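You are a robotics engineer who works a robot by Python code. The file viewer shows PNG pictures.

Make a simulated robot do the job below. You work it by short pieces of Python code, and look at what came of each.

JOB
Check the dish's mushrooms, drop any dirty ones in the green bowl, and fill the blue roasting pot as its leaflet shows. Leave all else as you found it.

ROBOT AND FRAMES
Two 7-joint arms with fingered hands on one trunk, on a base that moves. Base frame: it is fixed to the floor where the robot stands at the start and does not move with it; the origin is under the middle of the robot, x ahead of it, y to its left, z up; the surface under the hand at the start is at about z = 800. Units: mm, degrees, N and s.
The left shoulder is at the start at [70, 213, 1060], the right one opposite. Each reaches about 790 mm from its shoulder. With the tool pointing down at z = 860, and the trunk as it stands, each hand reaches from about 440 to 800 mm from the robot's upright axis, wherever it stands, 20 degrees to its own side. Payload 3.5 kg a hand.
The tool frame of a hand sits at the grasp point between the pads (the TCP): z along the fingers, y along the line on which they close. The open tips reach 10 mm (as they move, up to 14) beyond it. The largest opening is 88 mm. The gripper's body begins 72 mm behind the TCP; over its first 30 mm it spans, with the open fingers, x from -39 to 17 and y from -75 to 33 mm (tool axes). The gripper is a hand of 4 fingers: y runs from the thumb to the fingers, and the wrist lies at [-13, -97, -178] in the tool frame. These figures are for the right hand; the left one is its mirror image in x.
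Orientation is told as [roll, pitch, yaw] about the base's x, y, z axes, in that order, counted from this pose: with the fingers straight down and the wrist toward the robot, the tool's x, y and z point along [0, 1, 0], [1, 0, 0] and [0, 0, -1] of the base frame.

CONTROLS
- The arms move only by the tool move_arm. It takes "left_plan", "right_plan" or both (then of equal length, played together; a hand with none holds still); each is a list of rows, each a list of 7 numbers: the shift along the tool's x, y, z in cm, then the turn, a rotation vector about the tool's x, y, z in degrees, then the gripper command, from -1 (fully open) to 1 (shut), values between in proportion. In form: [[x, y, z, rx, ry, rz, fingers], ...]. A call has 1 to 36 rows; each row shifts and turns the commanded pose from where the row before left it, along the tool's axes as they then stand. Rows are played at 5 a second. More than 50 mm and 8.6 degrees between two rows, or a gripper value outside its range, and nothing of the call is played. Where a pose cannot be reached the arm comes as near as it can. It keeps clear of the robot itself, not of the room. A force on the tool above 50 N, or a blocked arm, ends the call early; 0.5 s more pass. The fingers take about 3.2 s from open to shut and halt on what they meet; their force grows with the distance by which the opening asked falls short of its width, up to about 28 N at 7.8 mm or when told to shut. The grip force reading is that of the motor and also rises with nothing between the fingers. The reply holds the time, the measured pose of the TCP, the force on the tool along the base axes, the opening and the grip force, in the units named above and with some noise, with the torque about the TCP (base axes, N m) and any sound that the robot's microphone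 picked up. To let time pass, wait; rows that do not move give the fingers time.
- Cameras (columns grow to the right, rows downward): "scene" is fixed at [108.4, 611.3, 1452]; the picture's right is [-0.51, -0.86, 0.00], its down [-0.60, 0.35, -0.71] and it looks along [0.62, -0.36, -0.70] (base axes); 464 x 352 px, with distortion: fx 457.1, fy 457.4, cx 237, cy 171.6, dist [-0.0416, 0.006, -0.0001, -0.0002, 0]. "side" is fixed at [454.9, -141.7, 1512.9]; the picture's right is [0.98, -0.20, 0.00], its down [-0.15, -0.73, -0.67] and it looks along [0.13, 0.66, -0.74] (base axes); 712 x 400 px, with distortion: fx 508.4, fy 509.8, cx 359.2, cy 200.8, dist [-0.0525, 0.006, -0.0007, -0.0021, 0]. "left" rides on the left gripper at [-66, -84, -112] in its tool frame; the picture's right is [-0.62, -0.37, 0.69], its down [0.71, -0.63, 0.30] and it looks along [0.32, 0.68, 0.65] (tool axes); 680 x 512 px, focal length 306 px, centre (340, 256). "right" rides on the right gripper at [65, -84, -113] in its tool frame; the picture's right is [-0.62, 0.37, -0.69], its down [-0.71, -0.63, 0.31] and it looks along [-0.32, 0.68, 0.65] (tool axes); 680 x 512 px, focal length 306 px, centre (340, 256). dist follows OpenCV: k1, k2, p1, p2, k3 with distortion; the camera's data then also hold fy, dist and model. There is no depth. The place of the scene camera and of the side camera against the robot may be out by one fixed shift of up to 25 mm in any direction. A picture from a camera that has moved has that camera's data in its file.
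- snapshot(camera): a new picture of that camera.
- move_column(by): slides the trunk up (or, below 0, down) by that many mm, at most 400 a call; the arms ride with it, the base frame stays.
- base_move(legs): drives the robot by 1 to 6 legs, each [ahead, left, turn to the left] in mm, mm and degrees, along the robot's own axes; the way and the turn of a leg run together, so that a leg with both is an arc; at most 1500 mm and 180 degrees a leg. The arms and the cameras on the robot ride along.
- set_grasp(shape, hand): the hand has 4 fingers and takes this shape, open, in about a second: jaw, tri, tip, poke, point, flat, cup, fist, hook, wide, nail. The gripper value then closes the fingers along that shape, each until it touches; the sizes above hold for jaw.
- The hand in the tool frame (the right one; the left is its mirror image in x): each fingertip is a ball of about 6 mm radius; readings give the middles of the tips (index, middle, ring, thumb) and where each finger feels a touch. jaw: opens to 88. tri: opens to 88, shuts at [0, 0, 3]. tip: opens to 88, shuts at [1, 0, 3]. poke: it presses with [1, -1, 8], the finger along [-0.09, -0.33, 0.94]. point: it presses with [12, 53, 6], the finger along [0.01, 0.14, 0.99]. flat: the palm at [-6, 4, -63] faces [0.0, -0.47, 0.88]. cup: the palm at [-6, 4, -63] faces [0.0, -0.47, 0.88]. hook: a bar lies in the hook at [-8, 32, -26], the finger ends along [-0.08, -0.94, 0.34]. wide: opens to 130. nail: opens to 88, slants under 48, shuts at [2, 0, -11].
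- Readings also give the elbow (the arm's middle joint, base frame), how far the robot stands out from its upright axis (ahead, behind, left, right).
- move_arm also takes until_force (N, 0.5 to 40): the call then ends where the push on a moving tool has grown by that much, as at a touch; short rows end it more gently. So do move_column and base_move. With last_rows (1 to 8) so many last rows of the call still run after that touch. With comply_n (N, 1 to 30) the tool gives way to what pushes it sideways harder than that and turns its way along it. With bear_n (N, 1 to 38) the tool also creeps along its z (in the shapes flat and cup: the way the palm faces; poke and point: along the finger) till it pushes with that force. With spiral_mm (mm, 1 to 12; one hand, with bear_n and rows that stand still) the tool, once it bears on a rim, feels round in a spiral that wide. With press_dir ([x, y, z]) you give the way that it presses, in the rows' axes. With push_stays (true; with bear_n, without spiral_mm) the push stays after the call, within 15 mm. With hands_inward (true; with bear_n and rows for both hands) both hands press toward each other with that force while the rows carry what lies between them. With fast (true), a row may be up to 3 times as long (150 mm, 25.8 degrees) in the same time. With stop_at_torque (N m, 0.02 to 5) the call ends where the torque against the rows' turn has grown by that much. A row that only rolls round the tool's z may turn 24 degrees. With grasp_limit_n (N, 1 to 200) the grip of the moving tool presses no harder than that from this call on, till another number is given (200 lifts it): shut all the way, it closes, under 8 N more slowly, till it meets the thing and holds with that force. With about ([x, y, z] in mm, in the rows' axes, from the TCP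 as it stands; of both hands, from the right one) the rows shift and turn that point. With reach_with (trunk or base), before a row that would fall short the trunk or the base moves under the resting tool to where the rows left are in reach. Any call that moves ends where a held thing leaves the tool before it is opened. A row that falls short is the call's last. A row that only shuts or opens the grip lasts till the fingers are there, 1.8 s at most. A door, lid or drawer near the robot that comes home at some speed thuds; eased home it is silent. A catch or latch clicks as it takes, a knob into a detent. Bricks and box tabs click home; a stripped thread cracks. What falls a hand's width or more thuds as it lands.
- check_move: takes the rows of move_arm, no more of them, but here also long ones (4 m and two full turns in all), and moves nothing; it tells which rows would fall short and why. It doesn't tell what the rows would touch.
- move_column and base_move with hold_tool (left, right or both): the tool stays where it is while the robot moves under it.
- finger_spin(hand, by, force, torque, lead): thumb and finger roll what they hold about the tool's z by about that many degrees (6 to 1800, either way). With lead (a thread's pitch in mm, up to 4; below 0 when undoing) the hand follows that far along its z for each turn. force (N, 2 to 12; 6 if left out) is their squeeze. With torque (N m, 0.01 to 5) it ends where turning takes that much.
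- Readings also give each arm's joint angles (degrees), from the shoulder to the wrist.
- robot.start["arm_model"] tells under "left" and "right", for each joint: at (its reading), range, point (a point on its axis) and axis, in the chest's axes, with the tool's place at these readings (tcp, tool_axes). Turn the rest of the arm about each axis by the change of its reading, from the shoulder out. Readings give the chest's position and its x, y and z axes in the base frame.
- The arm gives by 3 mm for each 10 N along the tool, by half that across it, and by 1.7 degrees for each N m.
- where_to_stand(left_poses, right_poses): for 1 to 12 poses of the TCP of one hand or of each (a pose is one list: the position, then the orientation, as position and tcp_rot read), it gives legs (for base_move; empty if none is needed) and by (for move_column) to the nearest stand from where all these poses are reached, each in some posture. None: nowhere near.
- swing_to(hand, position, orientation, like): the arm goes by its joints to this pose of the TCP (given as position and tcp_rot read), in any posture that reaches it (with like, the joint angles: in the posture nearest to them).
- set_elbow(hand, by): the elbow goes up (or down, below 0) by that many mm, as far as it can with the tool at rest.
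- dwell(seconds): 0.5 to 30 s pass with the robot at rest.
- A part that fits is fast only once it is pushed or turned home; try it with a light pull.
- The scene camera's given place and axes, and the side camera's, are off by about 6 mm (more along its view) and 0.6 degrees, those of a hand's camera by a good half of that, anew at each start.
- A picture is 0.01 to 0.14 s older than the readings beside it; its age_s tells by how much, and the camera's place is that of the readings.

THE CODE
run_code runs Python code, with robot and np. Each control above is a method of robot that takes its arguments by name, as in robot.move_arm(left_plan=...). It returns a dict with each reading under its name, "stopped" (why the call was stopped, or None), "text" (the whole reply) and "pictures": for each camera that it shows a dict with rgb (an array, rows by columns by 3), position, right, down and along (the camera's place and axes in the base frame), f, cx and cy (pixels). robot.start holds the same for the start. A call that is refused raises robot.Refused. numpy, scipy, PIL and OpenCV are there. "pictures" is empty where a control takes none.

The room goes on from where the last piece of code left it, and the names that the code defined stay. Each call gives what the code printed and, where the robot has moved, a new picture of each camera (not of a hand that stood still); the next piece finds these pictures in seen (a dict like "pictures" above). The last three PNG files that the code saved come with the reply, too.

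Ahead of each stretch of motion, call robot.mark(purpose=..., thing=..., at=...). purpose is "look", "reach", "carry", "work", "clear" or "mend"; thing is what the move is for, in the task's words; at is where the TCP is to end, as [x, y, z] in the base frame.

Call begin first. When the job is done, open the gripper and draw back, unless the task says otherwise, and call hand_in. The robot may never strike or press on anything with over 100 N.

Request:
begin()

```text
The code runs in /workdir/runs/start0.
clock: 0.0
left_position: [287.6, 446.1, 997.4]
left_tcp_rot: [-0.1, 0.1, 0.1]
left_ft_force: [0.2, 0.2, -0.6]
left_torque: [-0.01, -0.01, 0.0]
left_width: 87.9
left_grasp_force: 0.0
left_shape: jaw
left_fingertips: [[-4.4, 49.1, 2.3], [8.8, 50.5, 3.1], [23.0, 49.8, 0.1], [0.4, -49.4, 1.6]]
left_joint angles: [162.6, 1.7, -86.9, 129.9, -62.7, -24.0, -46.5]
left_elbow: [159.8, 250.8, 1341.5]
right_position: [535.4, 78.3, 1065.1]
right_tcp_rot: [-0.1, 0.2, 0.0]
right_ft_force: [-0.8, -0.5, 0.1]
right_torque: [-0.01, -0.05, -0.03]
right_width: 87.4
right_grasp_force: 0.0
right_shape: jaw
right_fingertips: [[5.0, 48.8, 2.2], [-9.0, 50.2, 2.4], [-23.1, 49.4, 0.4], [-0.8, -49.9, 1.2]]
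right_joint angles: [147.4, -15.0, 52.4, 70.4, 54.3, -32.1, -0.8]
right_elbow: [233.1, -115.7, 1286.6]
trunk travel left (down, up): [-623.0, 217.0]
robot x, y, heading: [-2.6, 2.5, 0.1]
stands out: [599.0, 265.0, 509.0, 276.0]
chest position: [1.9, 2.4, 1059.8]
chest axes: [[1.0, 0.0, -0.0022], [0.0, 1.0, -0.0016], [0.0022, 0.0016, 1.0]]
at 0 s; pictures: scene, right, left, side
```

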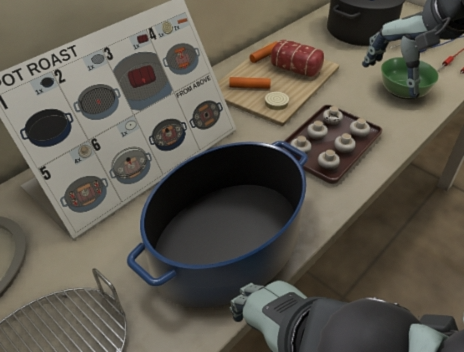

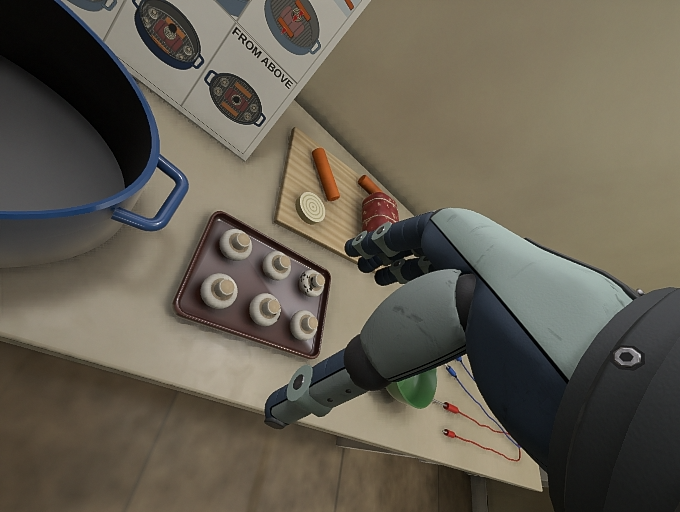

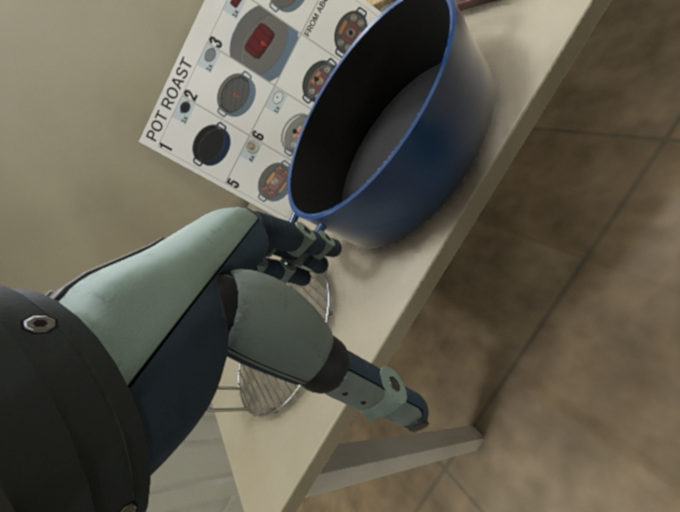

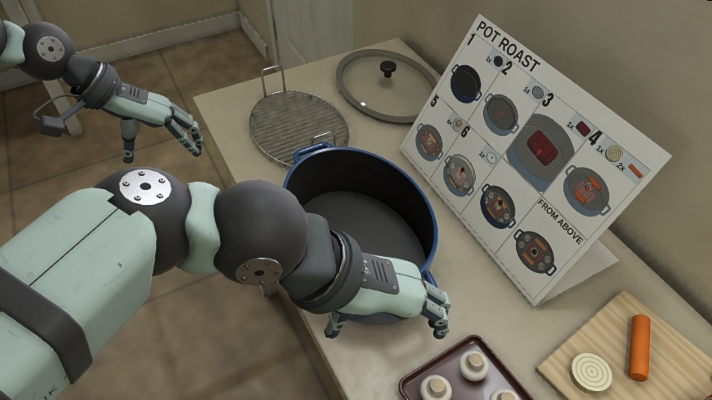

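```python
from PIL import Image
import cv2, os
print(robot.start.keys())
P=robot.start['pictures']
for k,v in P.items():
    print(k,{a:(b if a!='rgb' else b.shape) for a,b in v.items()})
def crop(p,box,s,name):
    im=Image.fromarray(p['rgb'] if isinstance(p,dict) else p).crop(box)
    im=im.resize((int(im.width*s),int(im.height*s)),Image.LANCZOS); im.save(name)
crop(P['side'],(390,0,690,320),4,'a.png')
crop(P['scene'],(0,0,250,250),5,'b.png')
crop(P['right'],(40,0,400,180),4,'c.png')
print(robot.start['arm_model'])
```

```text
dict_keys(['stopped', 'text', 'clock', 'left_position', 'left_tcp_rot', 'left_ft_force', 'left_torque', 'left_width', 'left_grasp_force', 'left_shape', 'left_fingertips', 'left_joint angles', 'left_elbow', 'right_position', 'right_tcp_rot', 'right_ft_force', 'right_torque', 'right_width', 'right_grasp_force', 'right_shape', 'right_fingertips', 'right_joint angles', 'right_elbow', 'trunk travel left (down, up)', 'robot x, y, heading', 'stands out', 'chest position', 'chest axes', 'pictures', 'arm_model'])
scene {'position': array([ 108.4,  611.3, 1452. ]), 'right': array([-0.5052, -0.863 ,  0.    ]), 'down': array([-0.6048,  0.354 , -0.7134]), 'along': array([ 0.6157, -0.3604, -0.7008]), 'f': 457.1, 'cx': 237.0, 'cy': 171.6, 'fy': 457.4, 'dist': array([-0.0416,  0.006 , -0.0001, -0.0002,  0.    ]), 'model': 'radial', 'age_s': 0.08, 'rgb': (352, 464, 3)}
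right {'position': array([ 452.3,  143.8, 1175.4]), 'right': array([ 0.3691, -0.6194,  0.6929]), 'down': array([-0.63  , -0.7148, -0.3034]), 'along': array([ 0.6833, -0.3246, -0.6541]), 'f': 305.9, 'cx': 340.0, 'cy': 256.0, 'age_s': 0.03, 'rgb': (512, 680, 3)}
left {'position': array([ 203. ,  378.7, 1111.3]), 'right': array([-0.3696, -0.6202, -0.6919]), 'down': array([-0.6292,  0.7151, -0.3047]), 'along': array([ 0.6837,  0.3228, -0.6544]), 'f': 305.9, 'cx': 340.0, 'cy': 256.0, 'age_s': 0.028, 'rgb': (512, 680, 3)}
side {'position': array([ 454.9, -141.7, 1512.9]), 'right': array([ 0.9799, -0.1993,  0.    ]), 'down': array([-0.148 , -0.7279, -0.6695]), 'along': array([ 0.1334,  0.656 , -0.7428]), 'f': 508.4, 'cx': 359.2, 'cy': 200.8, 'fy': 509.8, 'dist': array([-0.0525,  0.006 , -0.0007, -0.0021,  0.    ]), 'model': 'radial', 'age_s': 0.055, 'rgb': (400, 712, 3)}
{'left': {'at': [162.62, 1.67, -86.93, 129.9, -62.66, -24.0, -46.53], 'range': [[-66.0, 170.0], [-23.0, 147.0], [-147.0, 147.0], [2.0, 144.0], [-84.0, 84.0], [-115.0, 115.0], [-172.0, 172.0]], 'point': [[67.6, 143.7, 0.5], [67.6, 211.1, 0.7], [93.9, 213.6, 85.2], [156.3, 248.1, 281.2], [128.8, 433.0, 158.7], [184.8, 454.5, 118.4], [218.1, 454.6, 74.6]], 'axis': [[0.0, -1.0, -0.0016], [-0.955, -0.0005, 0.2965], [-0.2964, -0.0275, -0.9547], [-0.9541, 0.0531, 0.2947], [0.2547, 0.6614, 0.7054], [0.5781, -0.6889, 0.4373], [-0.6047, -0.0018, 0.7965]], 'slides': [False, False, False, False, False, False, False], 'tcp': [282.4, 442.3, -59.1], 'tool_axes': [[0.0, 1.0, 0.0023], [1.0, 0.0, 0.0036], [0.0036, 0.0023, -1.0]]}, 'right': {'at': [147.38, -15.03, 52.4, 70.41, 54.3, -32.13, -0.79], 'range': [[-66.0, 170.0], [-23.0, 147.0], [-147.0, 147.0], [2.0, 144.0], [-84.0, 84.0], [-115.0, 115.0], [-172.0, 172.0]], 'point': [[67.6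, -147.1, 0.1], [67.6, -214.6, 0.0], [113.6, -191.8, 72.1], [232.4, -116.4, 226.0], [365.6, 62.3, 209.3], [433.2, 61.9, 183.7], [466.5, 62.0, 139.9]], 'axis': [[0.0, -1.0, -0.0016], [0.8435, 0.0009, -0.5372], [0.5188, 0.258, 0.815], [-0.7532, 0.5888, 0.2931], [-0.3532, 0.0137, -0.9354], [-0.011, -0.9999, -0.0106], [0.6043, 0.0018, -0.7967]], 'slides': [False, False, False, False, False, False, False], 'tcp': [530.7, 74.9, 6.2], 'tool_axes': [[-0.0001, 1.0, 0.0022], [1.0, 0.0001, 0.0032], [0.0032, 0.0022, -1.0]]}}
at 0 s; pictures: a.png, b.png, c.png
```

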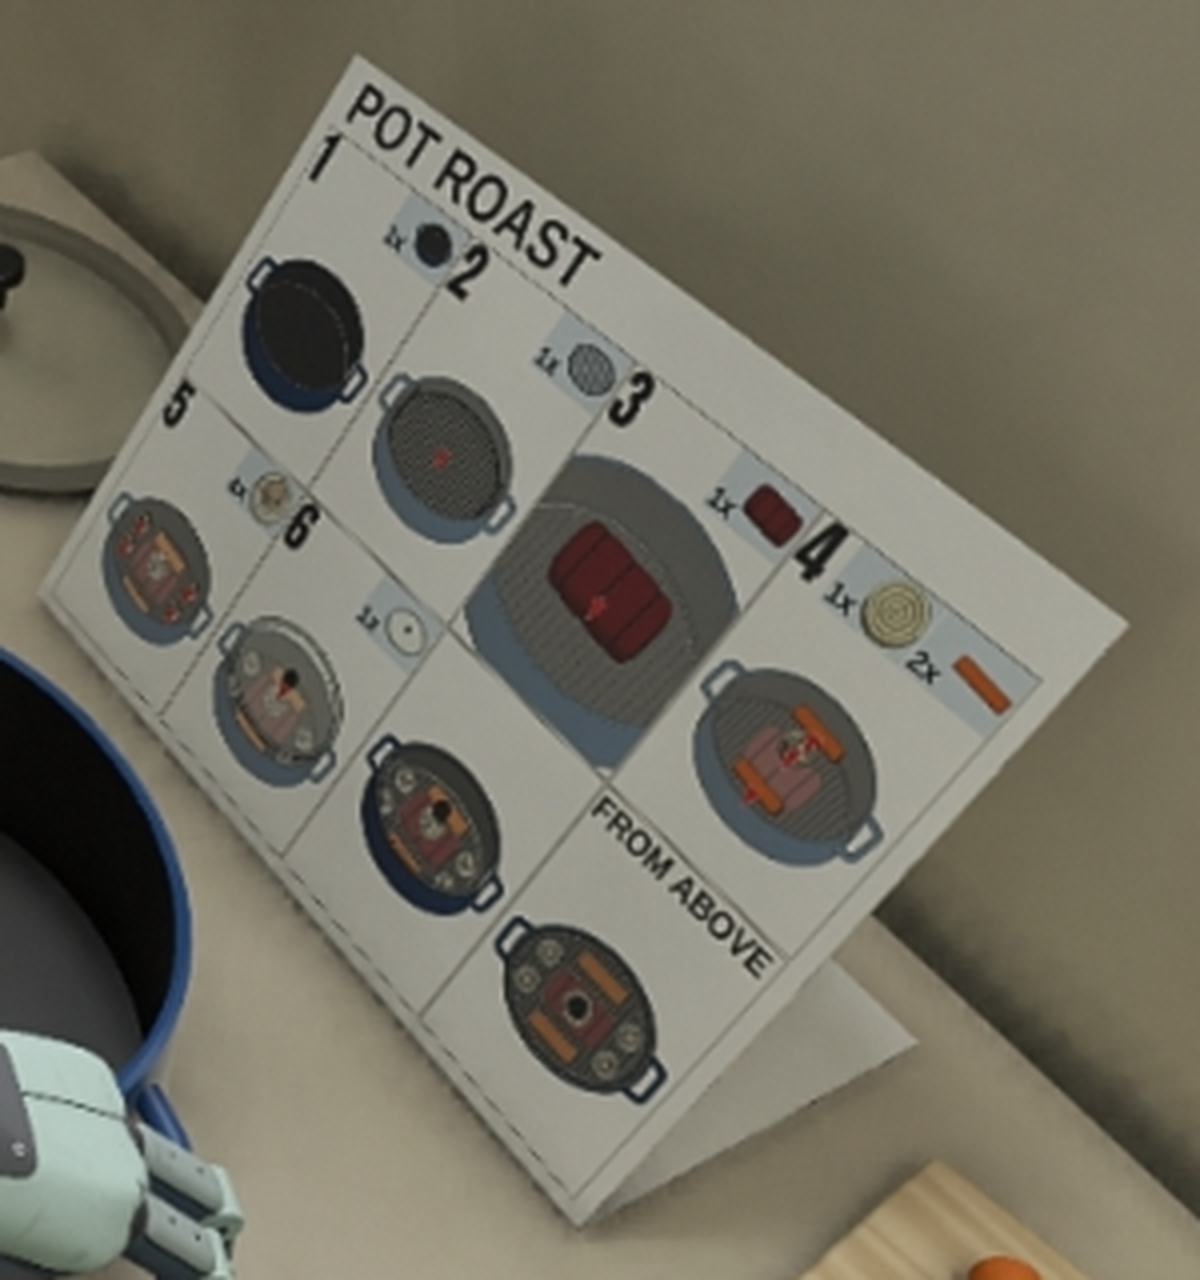

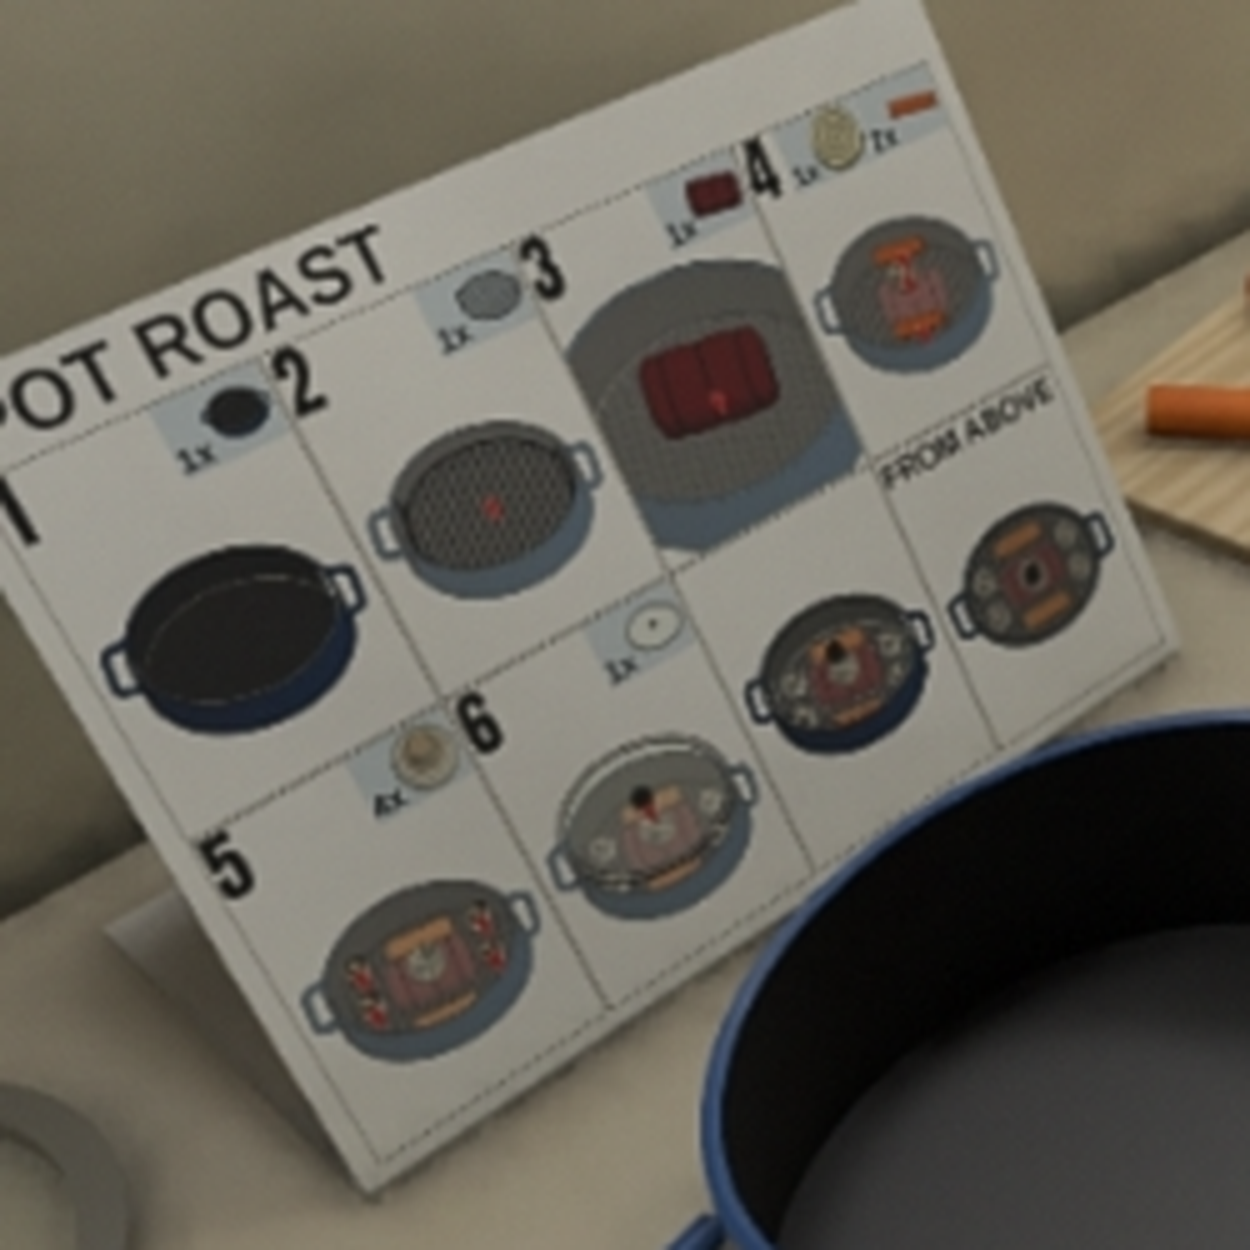

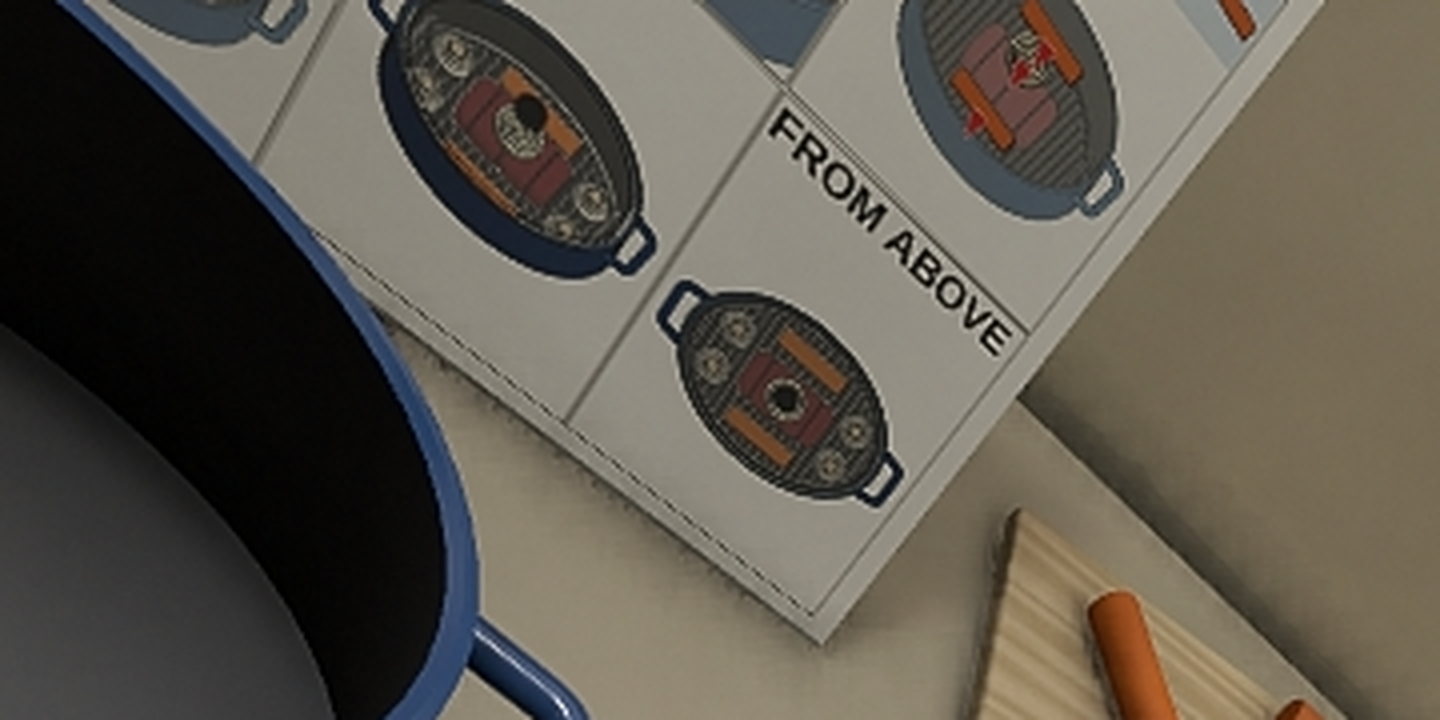

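```python
def snap(c,n=1):
    ps=[]
    for i in range(n):
        r=robot.snapshot(camera=c)
        ps.append(r['pictures'][c])
    p=dict(ps[-1]); p['rgb']=np.mean([q['rgb'].astype(float) for q in ps],axis=0).round().astype(np.uint8)
    return p
S0={c:snap(c,6) for c in ['scene','side','left','right']}
crop(S0['right'],(160,190,350,370),6,'a.png')
crop(S0['scene'],(270,90,400,195),9,'b.png')
crop(S0['side'],(390,280,712,400),4.5,'c.png')
print(robot.snapshot(camera='side')['text'])
```

```text
taken
at 0 s; pictures: a.png, b.png, c.png
```

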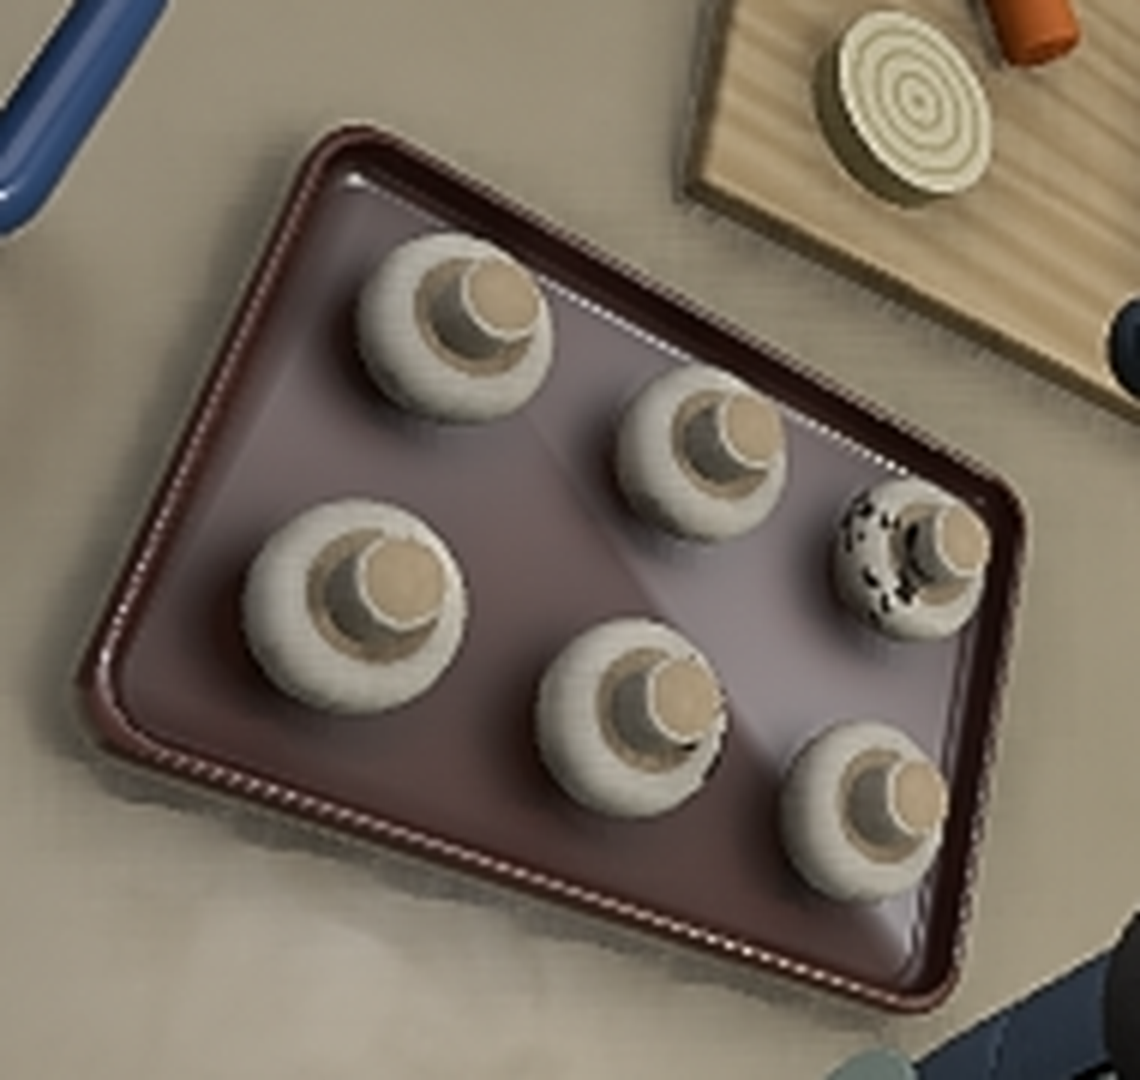

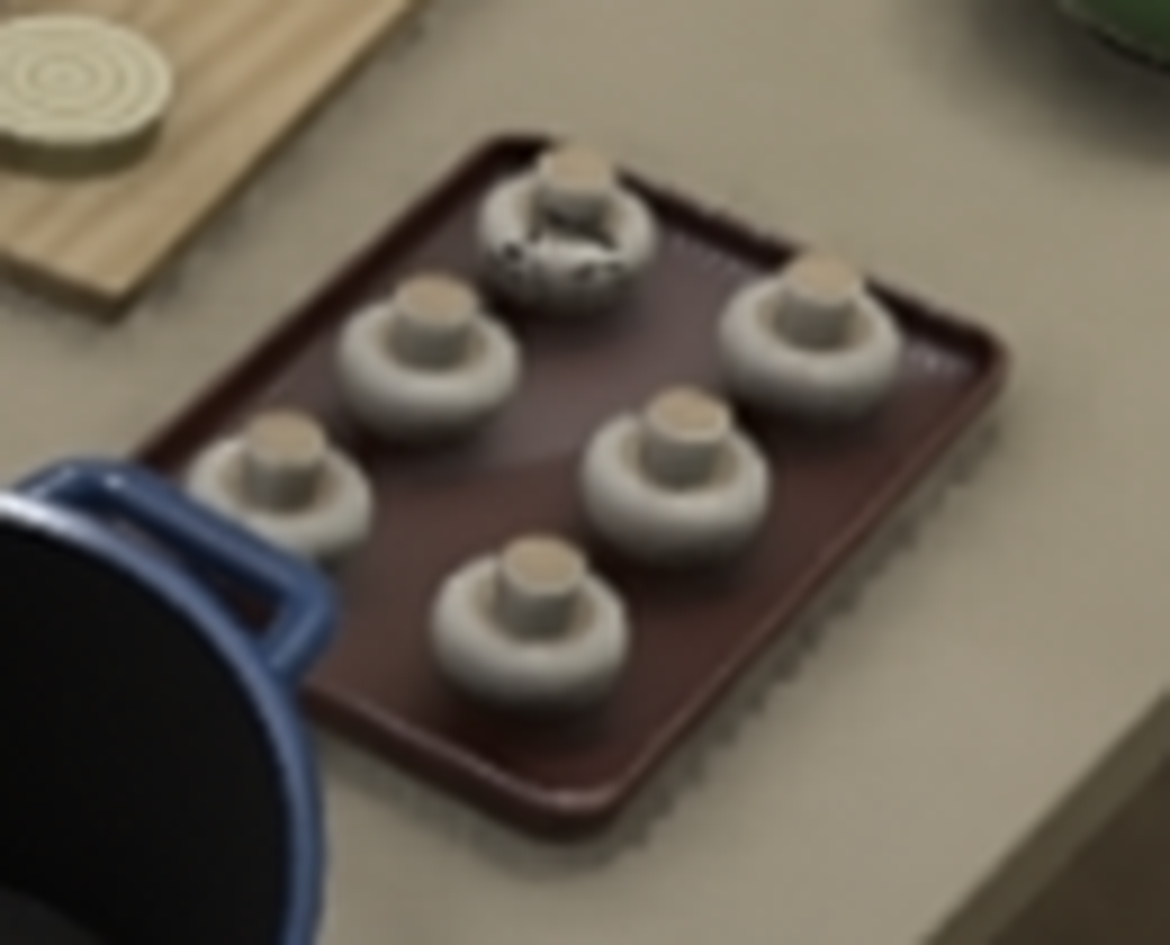

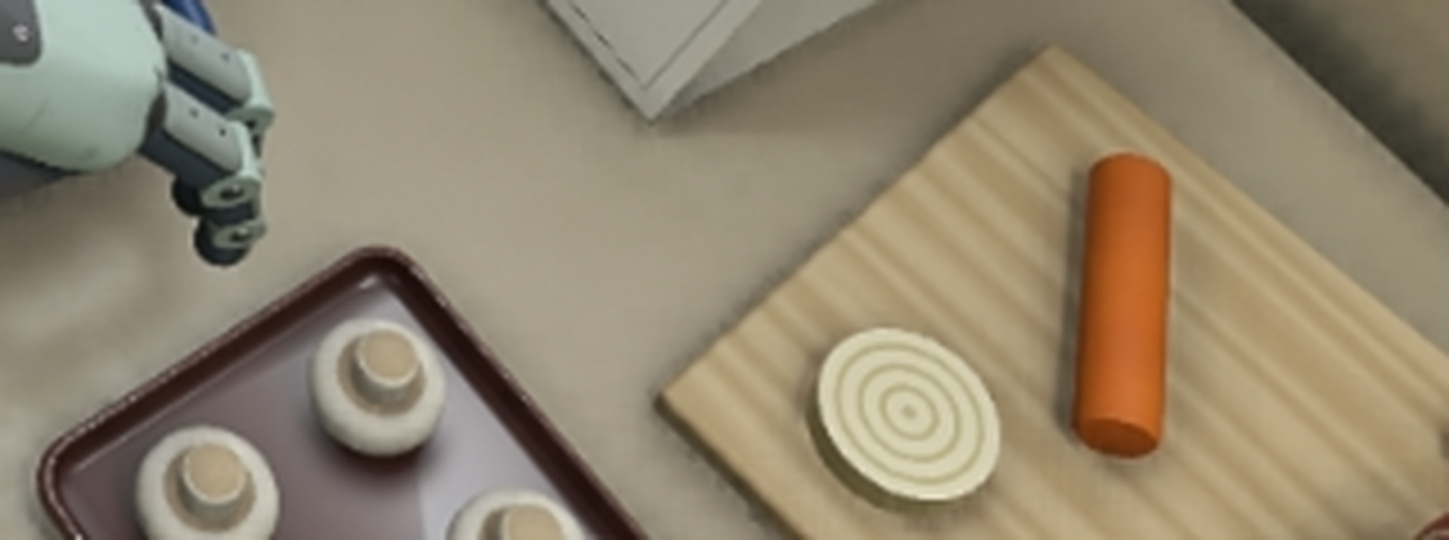

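```python
from scipy.spatial.transform import Rotation as Rot
from scipy.optimize import least_squares
np.set_printoptions(precision=1,suppress=True,linewidth=150)
def Kd(p):
    K=np.array([[p['f'],0,p['cx']],[0,p.get('fy',p['f']),p['cy']],[0,0,1.]])
    return K,np.array(p.get('dist',np.zeros(5)),float)
def Rc(p): return np.array([p['right'],p['down'],p['along']],float)
def ray(p,uv):
    K,d=Kd(p)
    n=cv2.undistortPoints(np.array([[uv]],float),K,d)[0,0]
    v=Rc(p).T@np.array([n[0],n[1],1.]); return np.array(p['position'],float),v/np.linalg.norm(v)
def proj(p,X):
    X=np.atleast_2d(np.array(X,float)); K,d=Kd(p)
    c=(X-p['position'])@Rc(p).T
    x=c[:,0]/c[:,2]; y=c[:,1]/c[:,2]; r2=x*x+y*y
    k=1+d[0]*r2+d[1]*r2*r2
    xd=x*k+2*d[2]*x*y+d[3]*(r2+2*x*x); yd=y*k+d[2]*(r2+2*y*y)+2*d[3]*x*y
    return np.stack([K[0,0]*xd+K[0,2],K[1,1]*yd+K[1,2]],1)
def onz(p,uv,z):
    o,v=ray(p,uv); return o+v*(z-o[2])/v[2]
def tri(*obs):
    A=np.zeros((3,3));b=np.zeros(3);rs=[]
    for p,uv in obs:
        o,v=ray(p,uv);M=np.eye(3)-np.outer(v,v);A+=M;b+=M@o;rs.append((o,M))
    X=np.linalg.solve(A,b)
    return X,[round(float(np.linalg.norm(M@(X-o))),1) for o,M in rs]
sc,sd,lf,rt=[S0[k] for k in ['scene','side','left','right']]
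def U(box,s,x,y): return (box[0]+x/s-0.5,box[1]+y/s-0.5)
bR=(160,190);bS=(270,90);bD=(390,280)
print('onion top',tri((rt,U(bR,6,918,102)),(sc,U(bS,9,62,77)),(sd,U(bD,4.5,908,412))))
print('m far1',tri((rt,U(bR,6,502,293)),(sc,U(bS,9,284,436)),(sd,U(bD,4.5,387,355))))
print('m near1',tri((rt,U(bR,6,402,580)),(sc,U(bS,9,542,562)),(sd,U(bD,4.5,213,472))))
print('m far2',tri((rt,U(bR,6,749,426)),(sc,U(bS,9,437,297)),(sd,U(bD,4.5,530,528))))
print('m near2',tri((rt,U(bR,6,685,697)),(sc,U(bS,9,688,413))))
print('m far3',tri((rt,U(bR,6,958,537)),(sc,U(bS,9,577,166))))
print('m near3',tri((rt,U(bR,6,917,796)),(sc,U(bS,9,823,276))))
print('board corner',tri((rt,U(bR,6,693,180)),(sc,U(bS,9,115,296)),(sd,U(bD,4.5,662,397))))
print('leaflet corner',tri((rt,U((40,0),4,822,644)),(sc,U((0,0),5,1182,652)),(sd,U(bD,4.5,652,121))))
def gridcrop(p,box,s,name,step=10,pts=None,gain=1.0):
    from PIL import ImageDraw
    a=p['rgb'] if isinstance(p,dict) else p
    if gain!=1: a=(255*(a/255.)**(1/gain)).astype(np.uint8)
    im=Image.fromarray(a).crop(box); im=im.resize((int(im.width*s),int(im.height*s)),Image.BICUBIC)
    d=ImageDraw.Draw(im)
    if pts is not None:
        for q in pts:
            x=(q[0]+.5-box[0])*s;y=(q[1]+.5-box[1])*s
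            d.ellipse([x-1.5,y-1.5,x+1.5,y+1.5],fill=(255,0,255))
    im.save(name)
gridcrop(sd,(230,30,460,200),6,'a.png',gain=1.3)
gridcrop(sc,(0,200,200,352),6,'b.png',gain=1.3)
gridcrop(lf,(180,190,400,440),5,'c.png',gain=1.3)
```

```text
onion top (array([835.3,  75.1, 826.6]), [12.1, 9.7, 5.6])
m far1 (array([677.6, 121.3, 839.8]), [14.3, 10.6, 7.3])
m near1 (array([614. ,  96.8, 839.3]), [14.9, 11.0, 7.6])
m far2 (array([698.5,  61.1, 843. ]), [13.1, 10.9, 5.7])
m near2 (array([668.3,   6.1, 796.2]), [6.2, 6.2])
m far3 (array([754. , -26.9, 807.1]), [7.0, 7.0])
m near3 (array([698. , -65.5, 790.9]), [6.2, 6.2])
board corner (array([769.5, 102.7, 808.6]), [11.8, 8.9, 6.0])
leaflet corner (array([813.8, 200. , 798.1]), [14.9, 10.8, 8.8])
at 0 s; pictures: a.png, b.png, c.png
```

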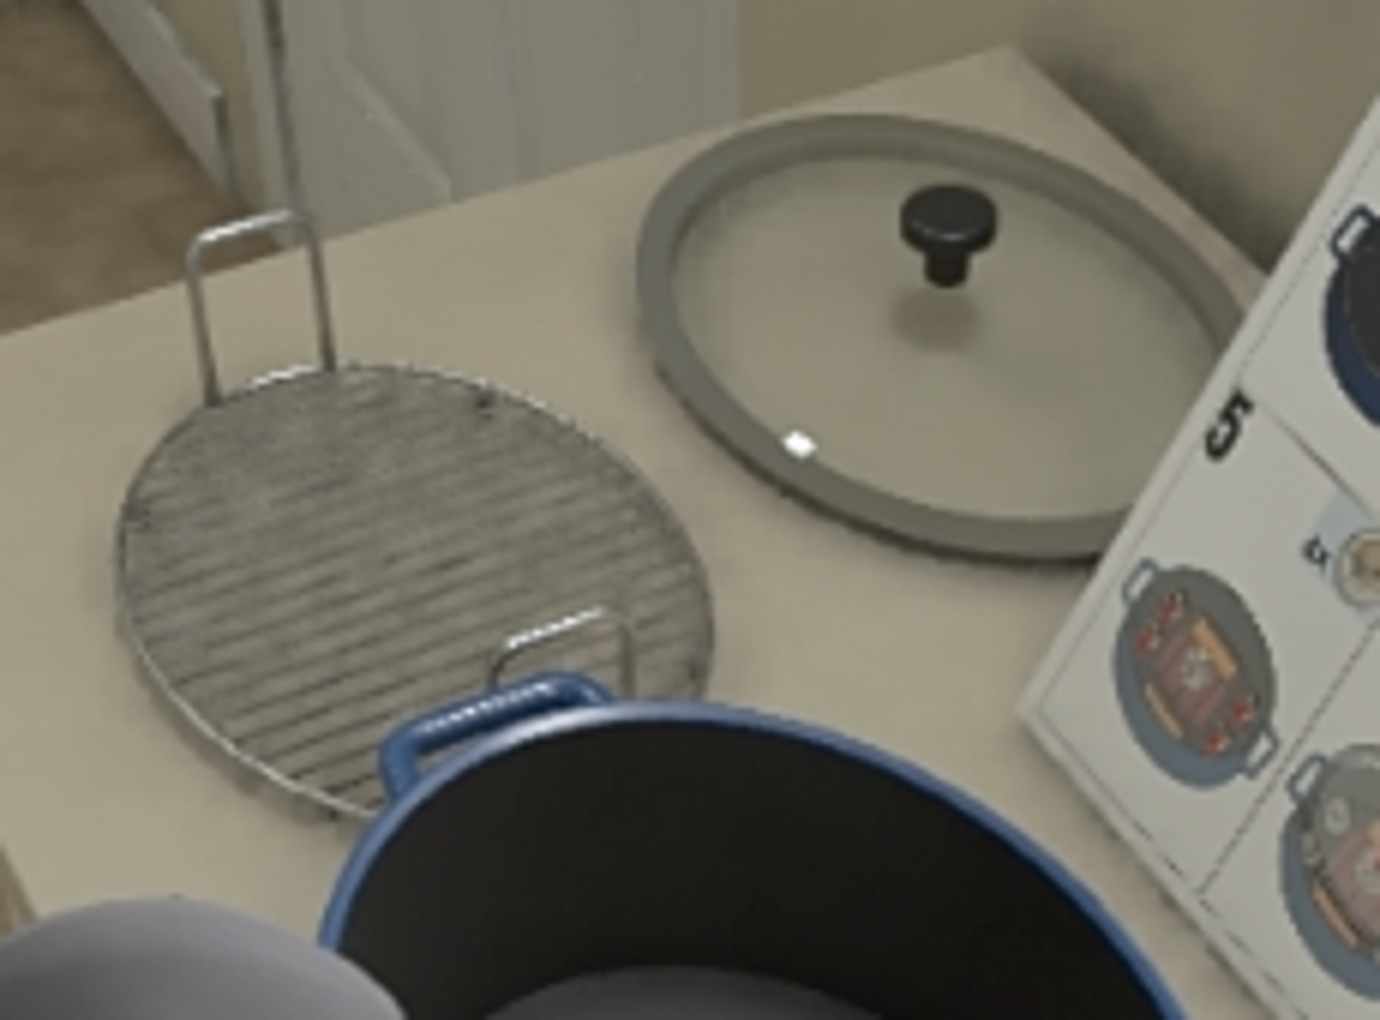

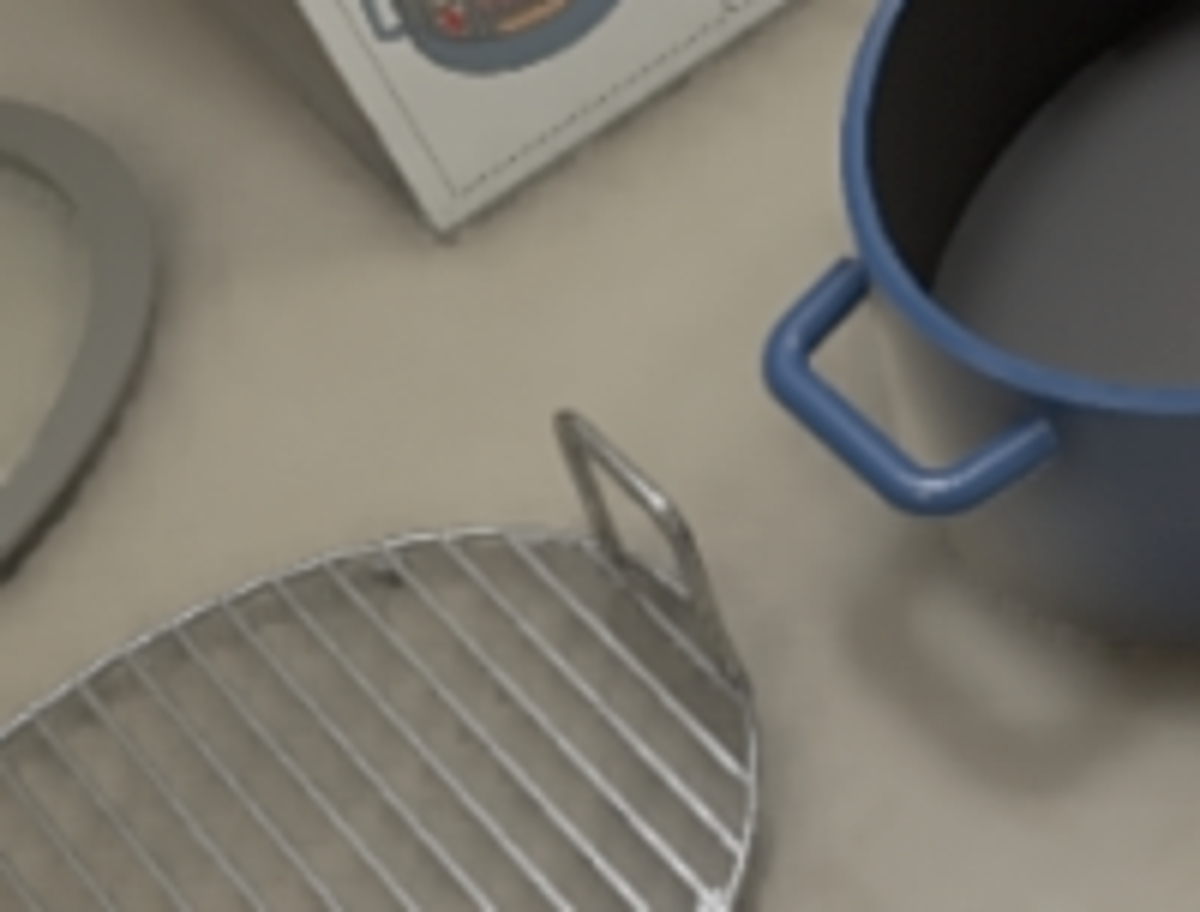

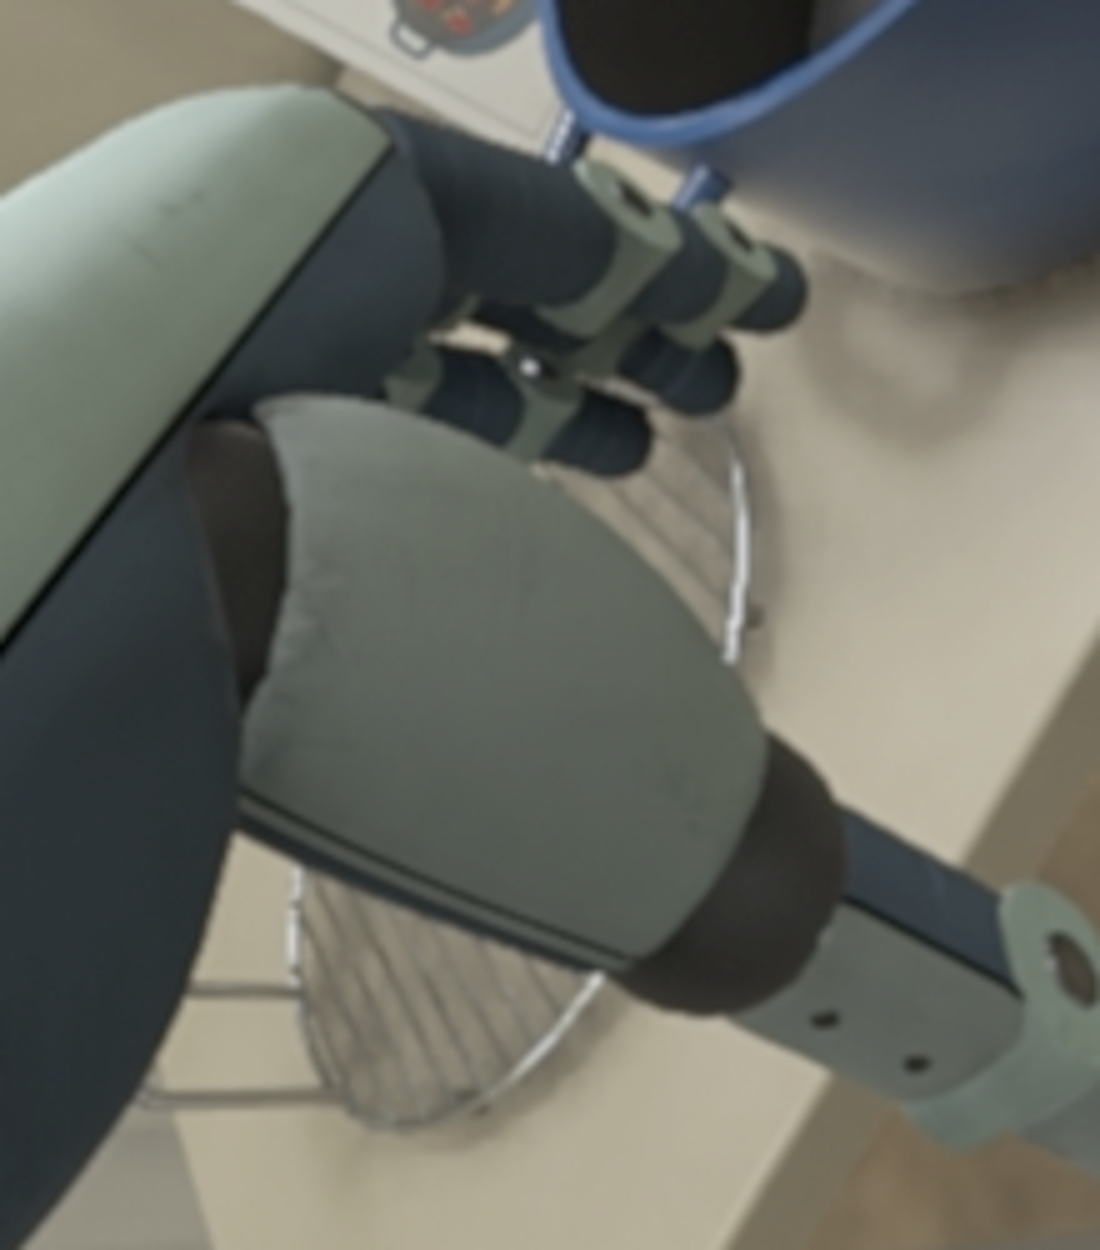

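```python
R0=np.array([[0,1,0],[1,0,0],[0,0,-1.]]).T
def Rtool(rpy): return Rot.from_euler('xyz',rpy,degrees=True).as_matrix()@R0
def rpy_of(R): return Rot.from_matrix(R@R0.T).as_euler('xyz',degrees=True)
st=robot.start
def tips(r,h): return np.array(r[h+'_position'])+np.array(r[h+'_fingertips'])@Rtool(r[h+'_tcp_rot']).T
tl,tr=tips(st,'left'),tips(st,'right')
print(tl,tr)
def multi(items,name,W=1500):
    from PIL import ImageDraw
    ims=[]
    for it in items:
        p,box,s=it[:3]; pts=it[3] if len(it)>3 else None; g=it[4] if len(it)>4 else 1.4
        gridcrop(p,box,s,'/tmp/_t.png',pts=pts,gain=g); ims.append(Image.open('/tmp/_t.png').copy())
    x=y=0;h=0;pos=[]
    for im in ims:
        if x+im.width>W and x>0: x=0;y+=h;h=0
        pos.append((x,y));x+=im.width;h=max(h,im.height)
    out=Image.new('RGB',(max(p[0]+im.width for p,im in zip(pos,ims)),y+h))
    for p,im in zip(pos,ims): out.paste(im,p)
    out.save(name); return pos
print(proj(sd,tl),proj(sd,tr),proj(sc,tl),proj(sc,tr))
print(multi([(sd,(110,100,220,175),6,proj(sd,tl)),(sd,(320,275,460,350),6,proj(sd,tr)),(sc,(220,270,300,340),8,proj(sc,tl)),(sc,(350,25,440,105),8,proj(sc,tr))],'a.png'))
print(multi([(lf,(260,200,450,450),3.9,proj(lf,tl)),(rt,(240,200,430,450),3.9,proj(rt,tr))],'b.png'))
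gridcrop(lf,(130,0,420,230),5,'c.png')
```

```text
[[336.7 441.8 995. ]
 [338.1 455.  994.2]
 [337.4 469.2 997.2]
 [238.2 446.4 995.9]] [[ 584.2   83.3 1062.7]
 [ 585.6   69.3 1062.5]
 [ 584.8   55.2 1064.6]
 [ 485.5   77.5 1064.1]]
[[202.7 159.9]
 [203.8 154.2]
 [202.9 146.6]
 [134.8 166.7]] [[442.  321.1]
 [447.7 333.6]
 [451.8 346. ]
 [344.7 344.6]] [[264.  283.4]
 [253.6 288. ]
 [243.2 292.7]
 [312.8 357.9]] [[366.4  53.2]
 [372.1  50.8]
 [378.9  47.8]
 [412.9  80.2]]
[(0, 0), (660, 0), (0, 450), (640, 450)]
[(0, 0), (741, 0)]
at 0 s; pictures: _t.png, b.png, c.png
```

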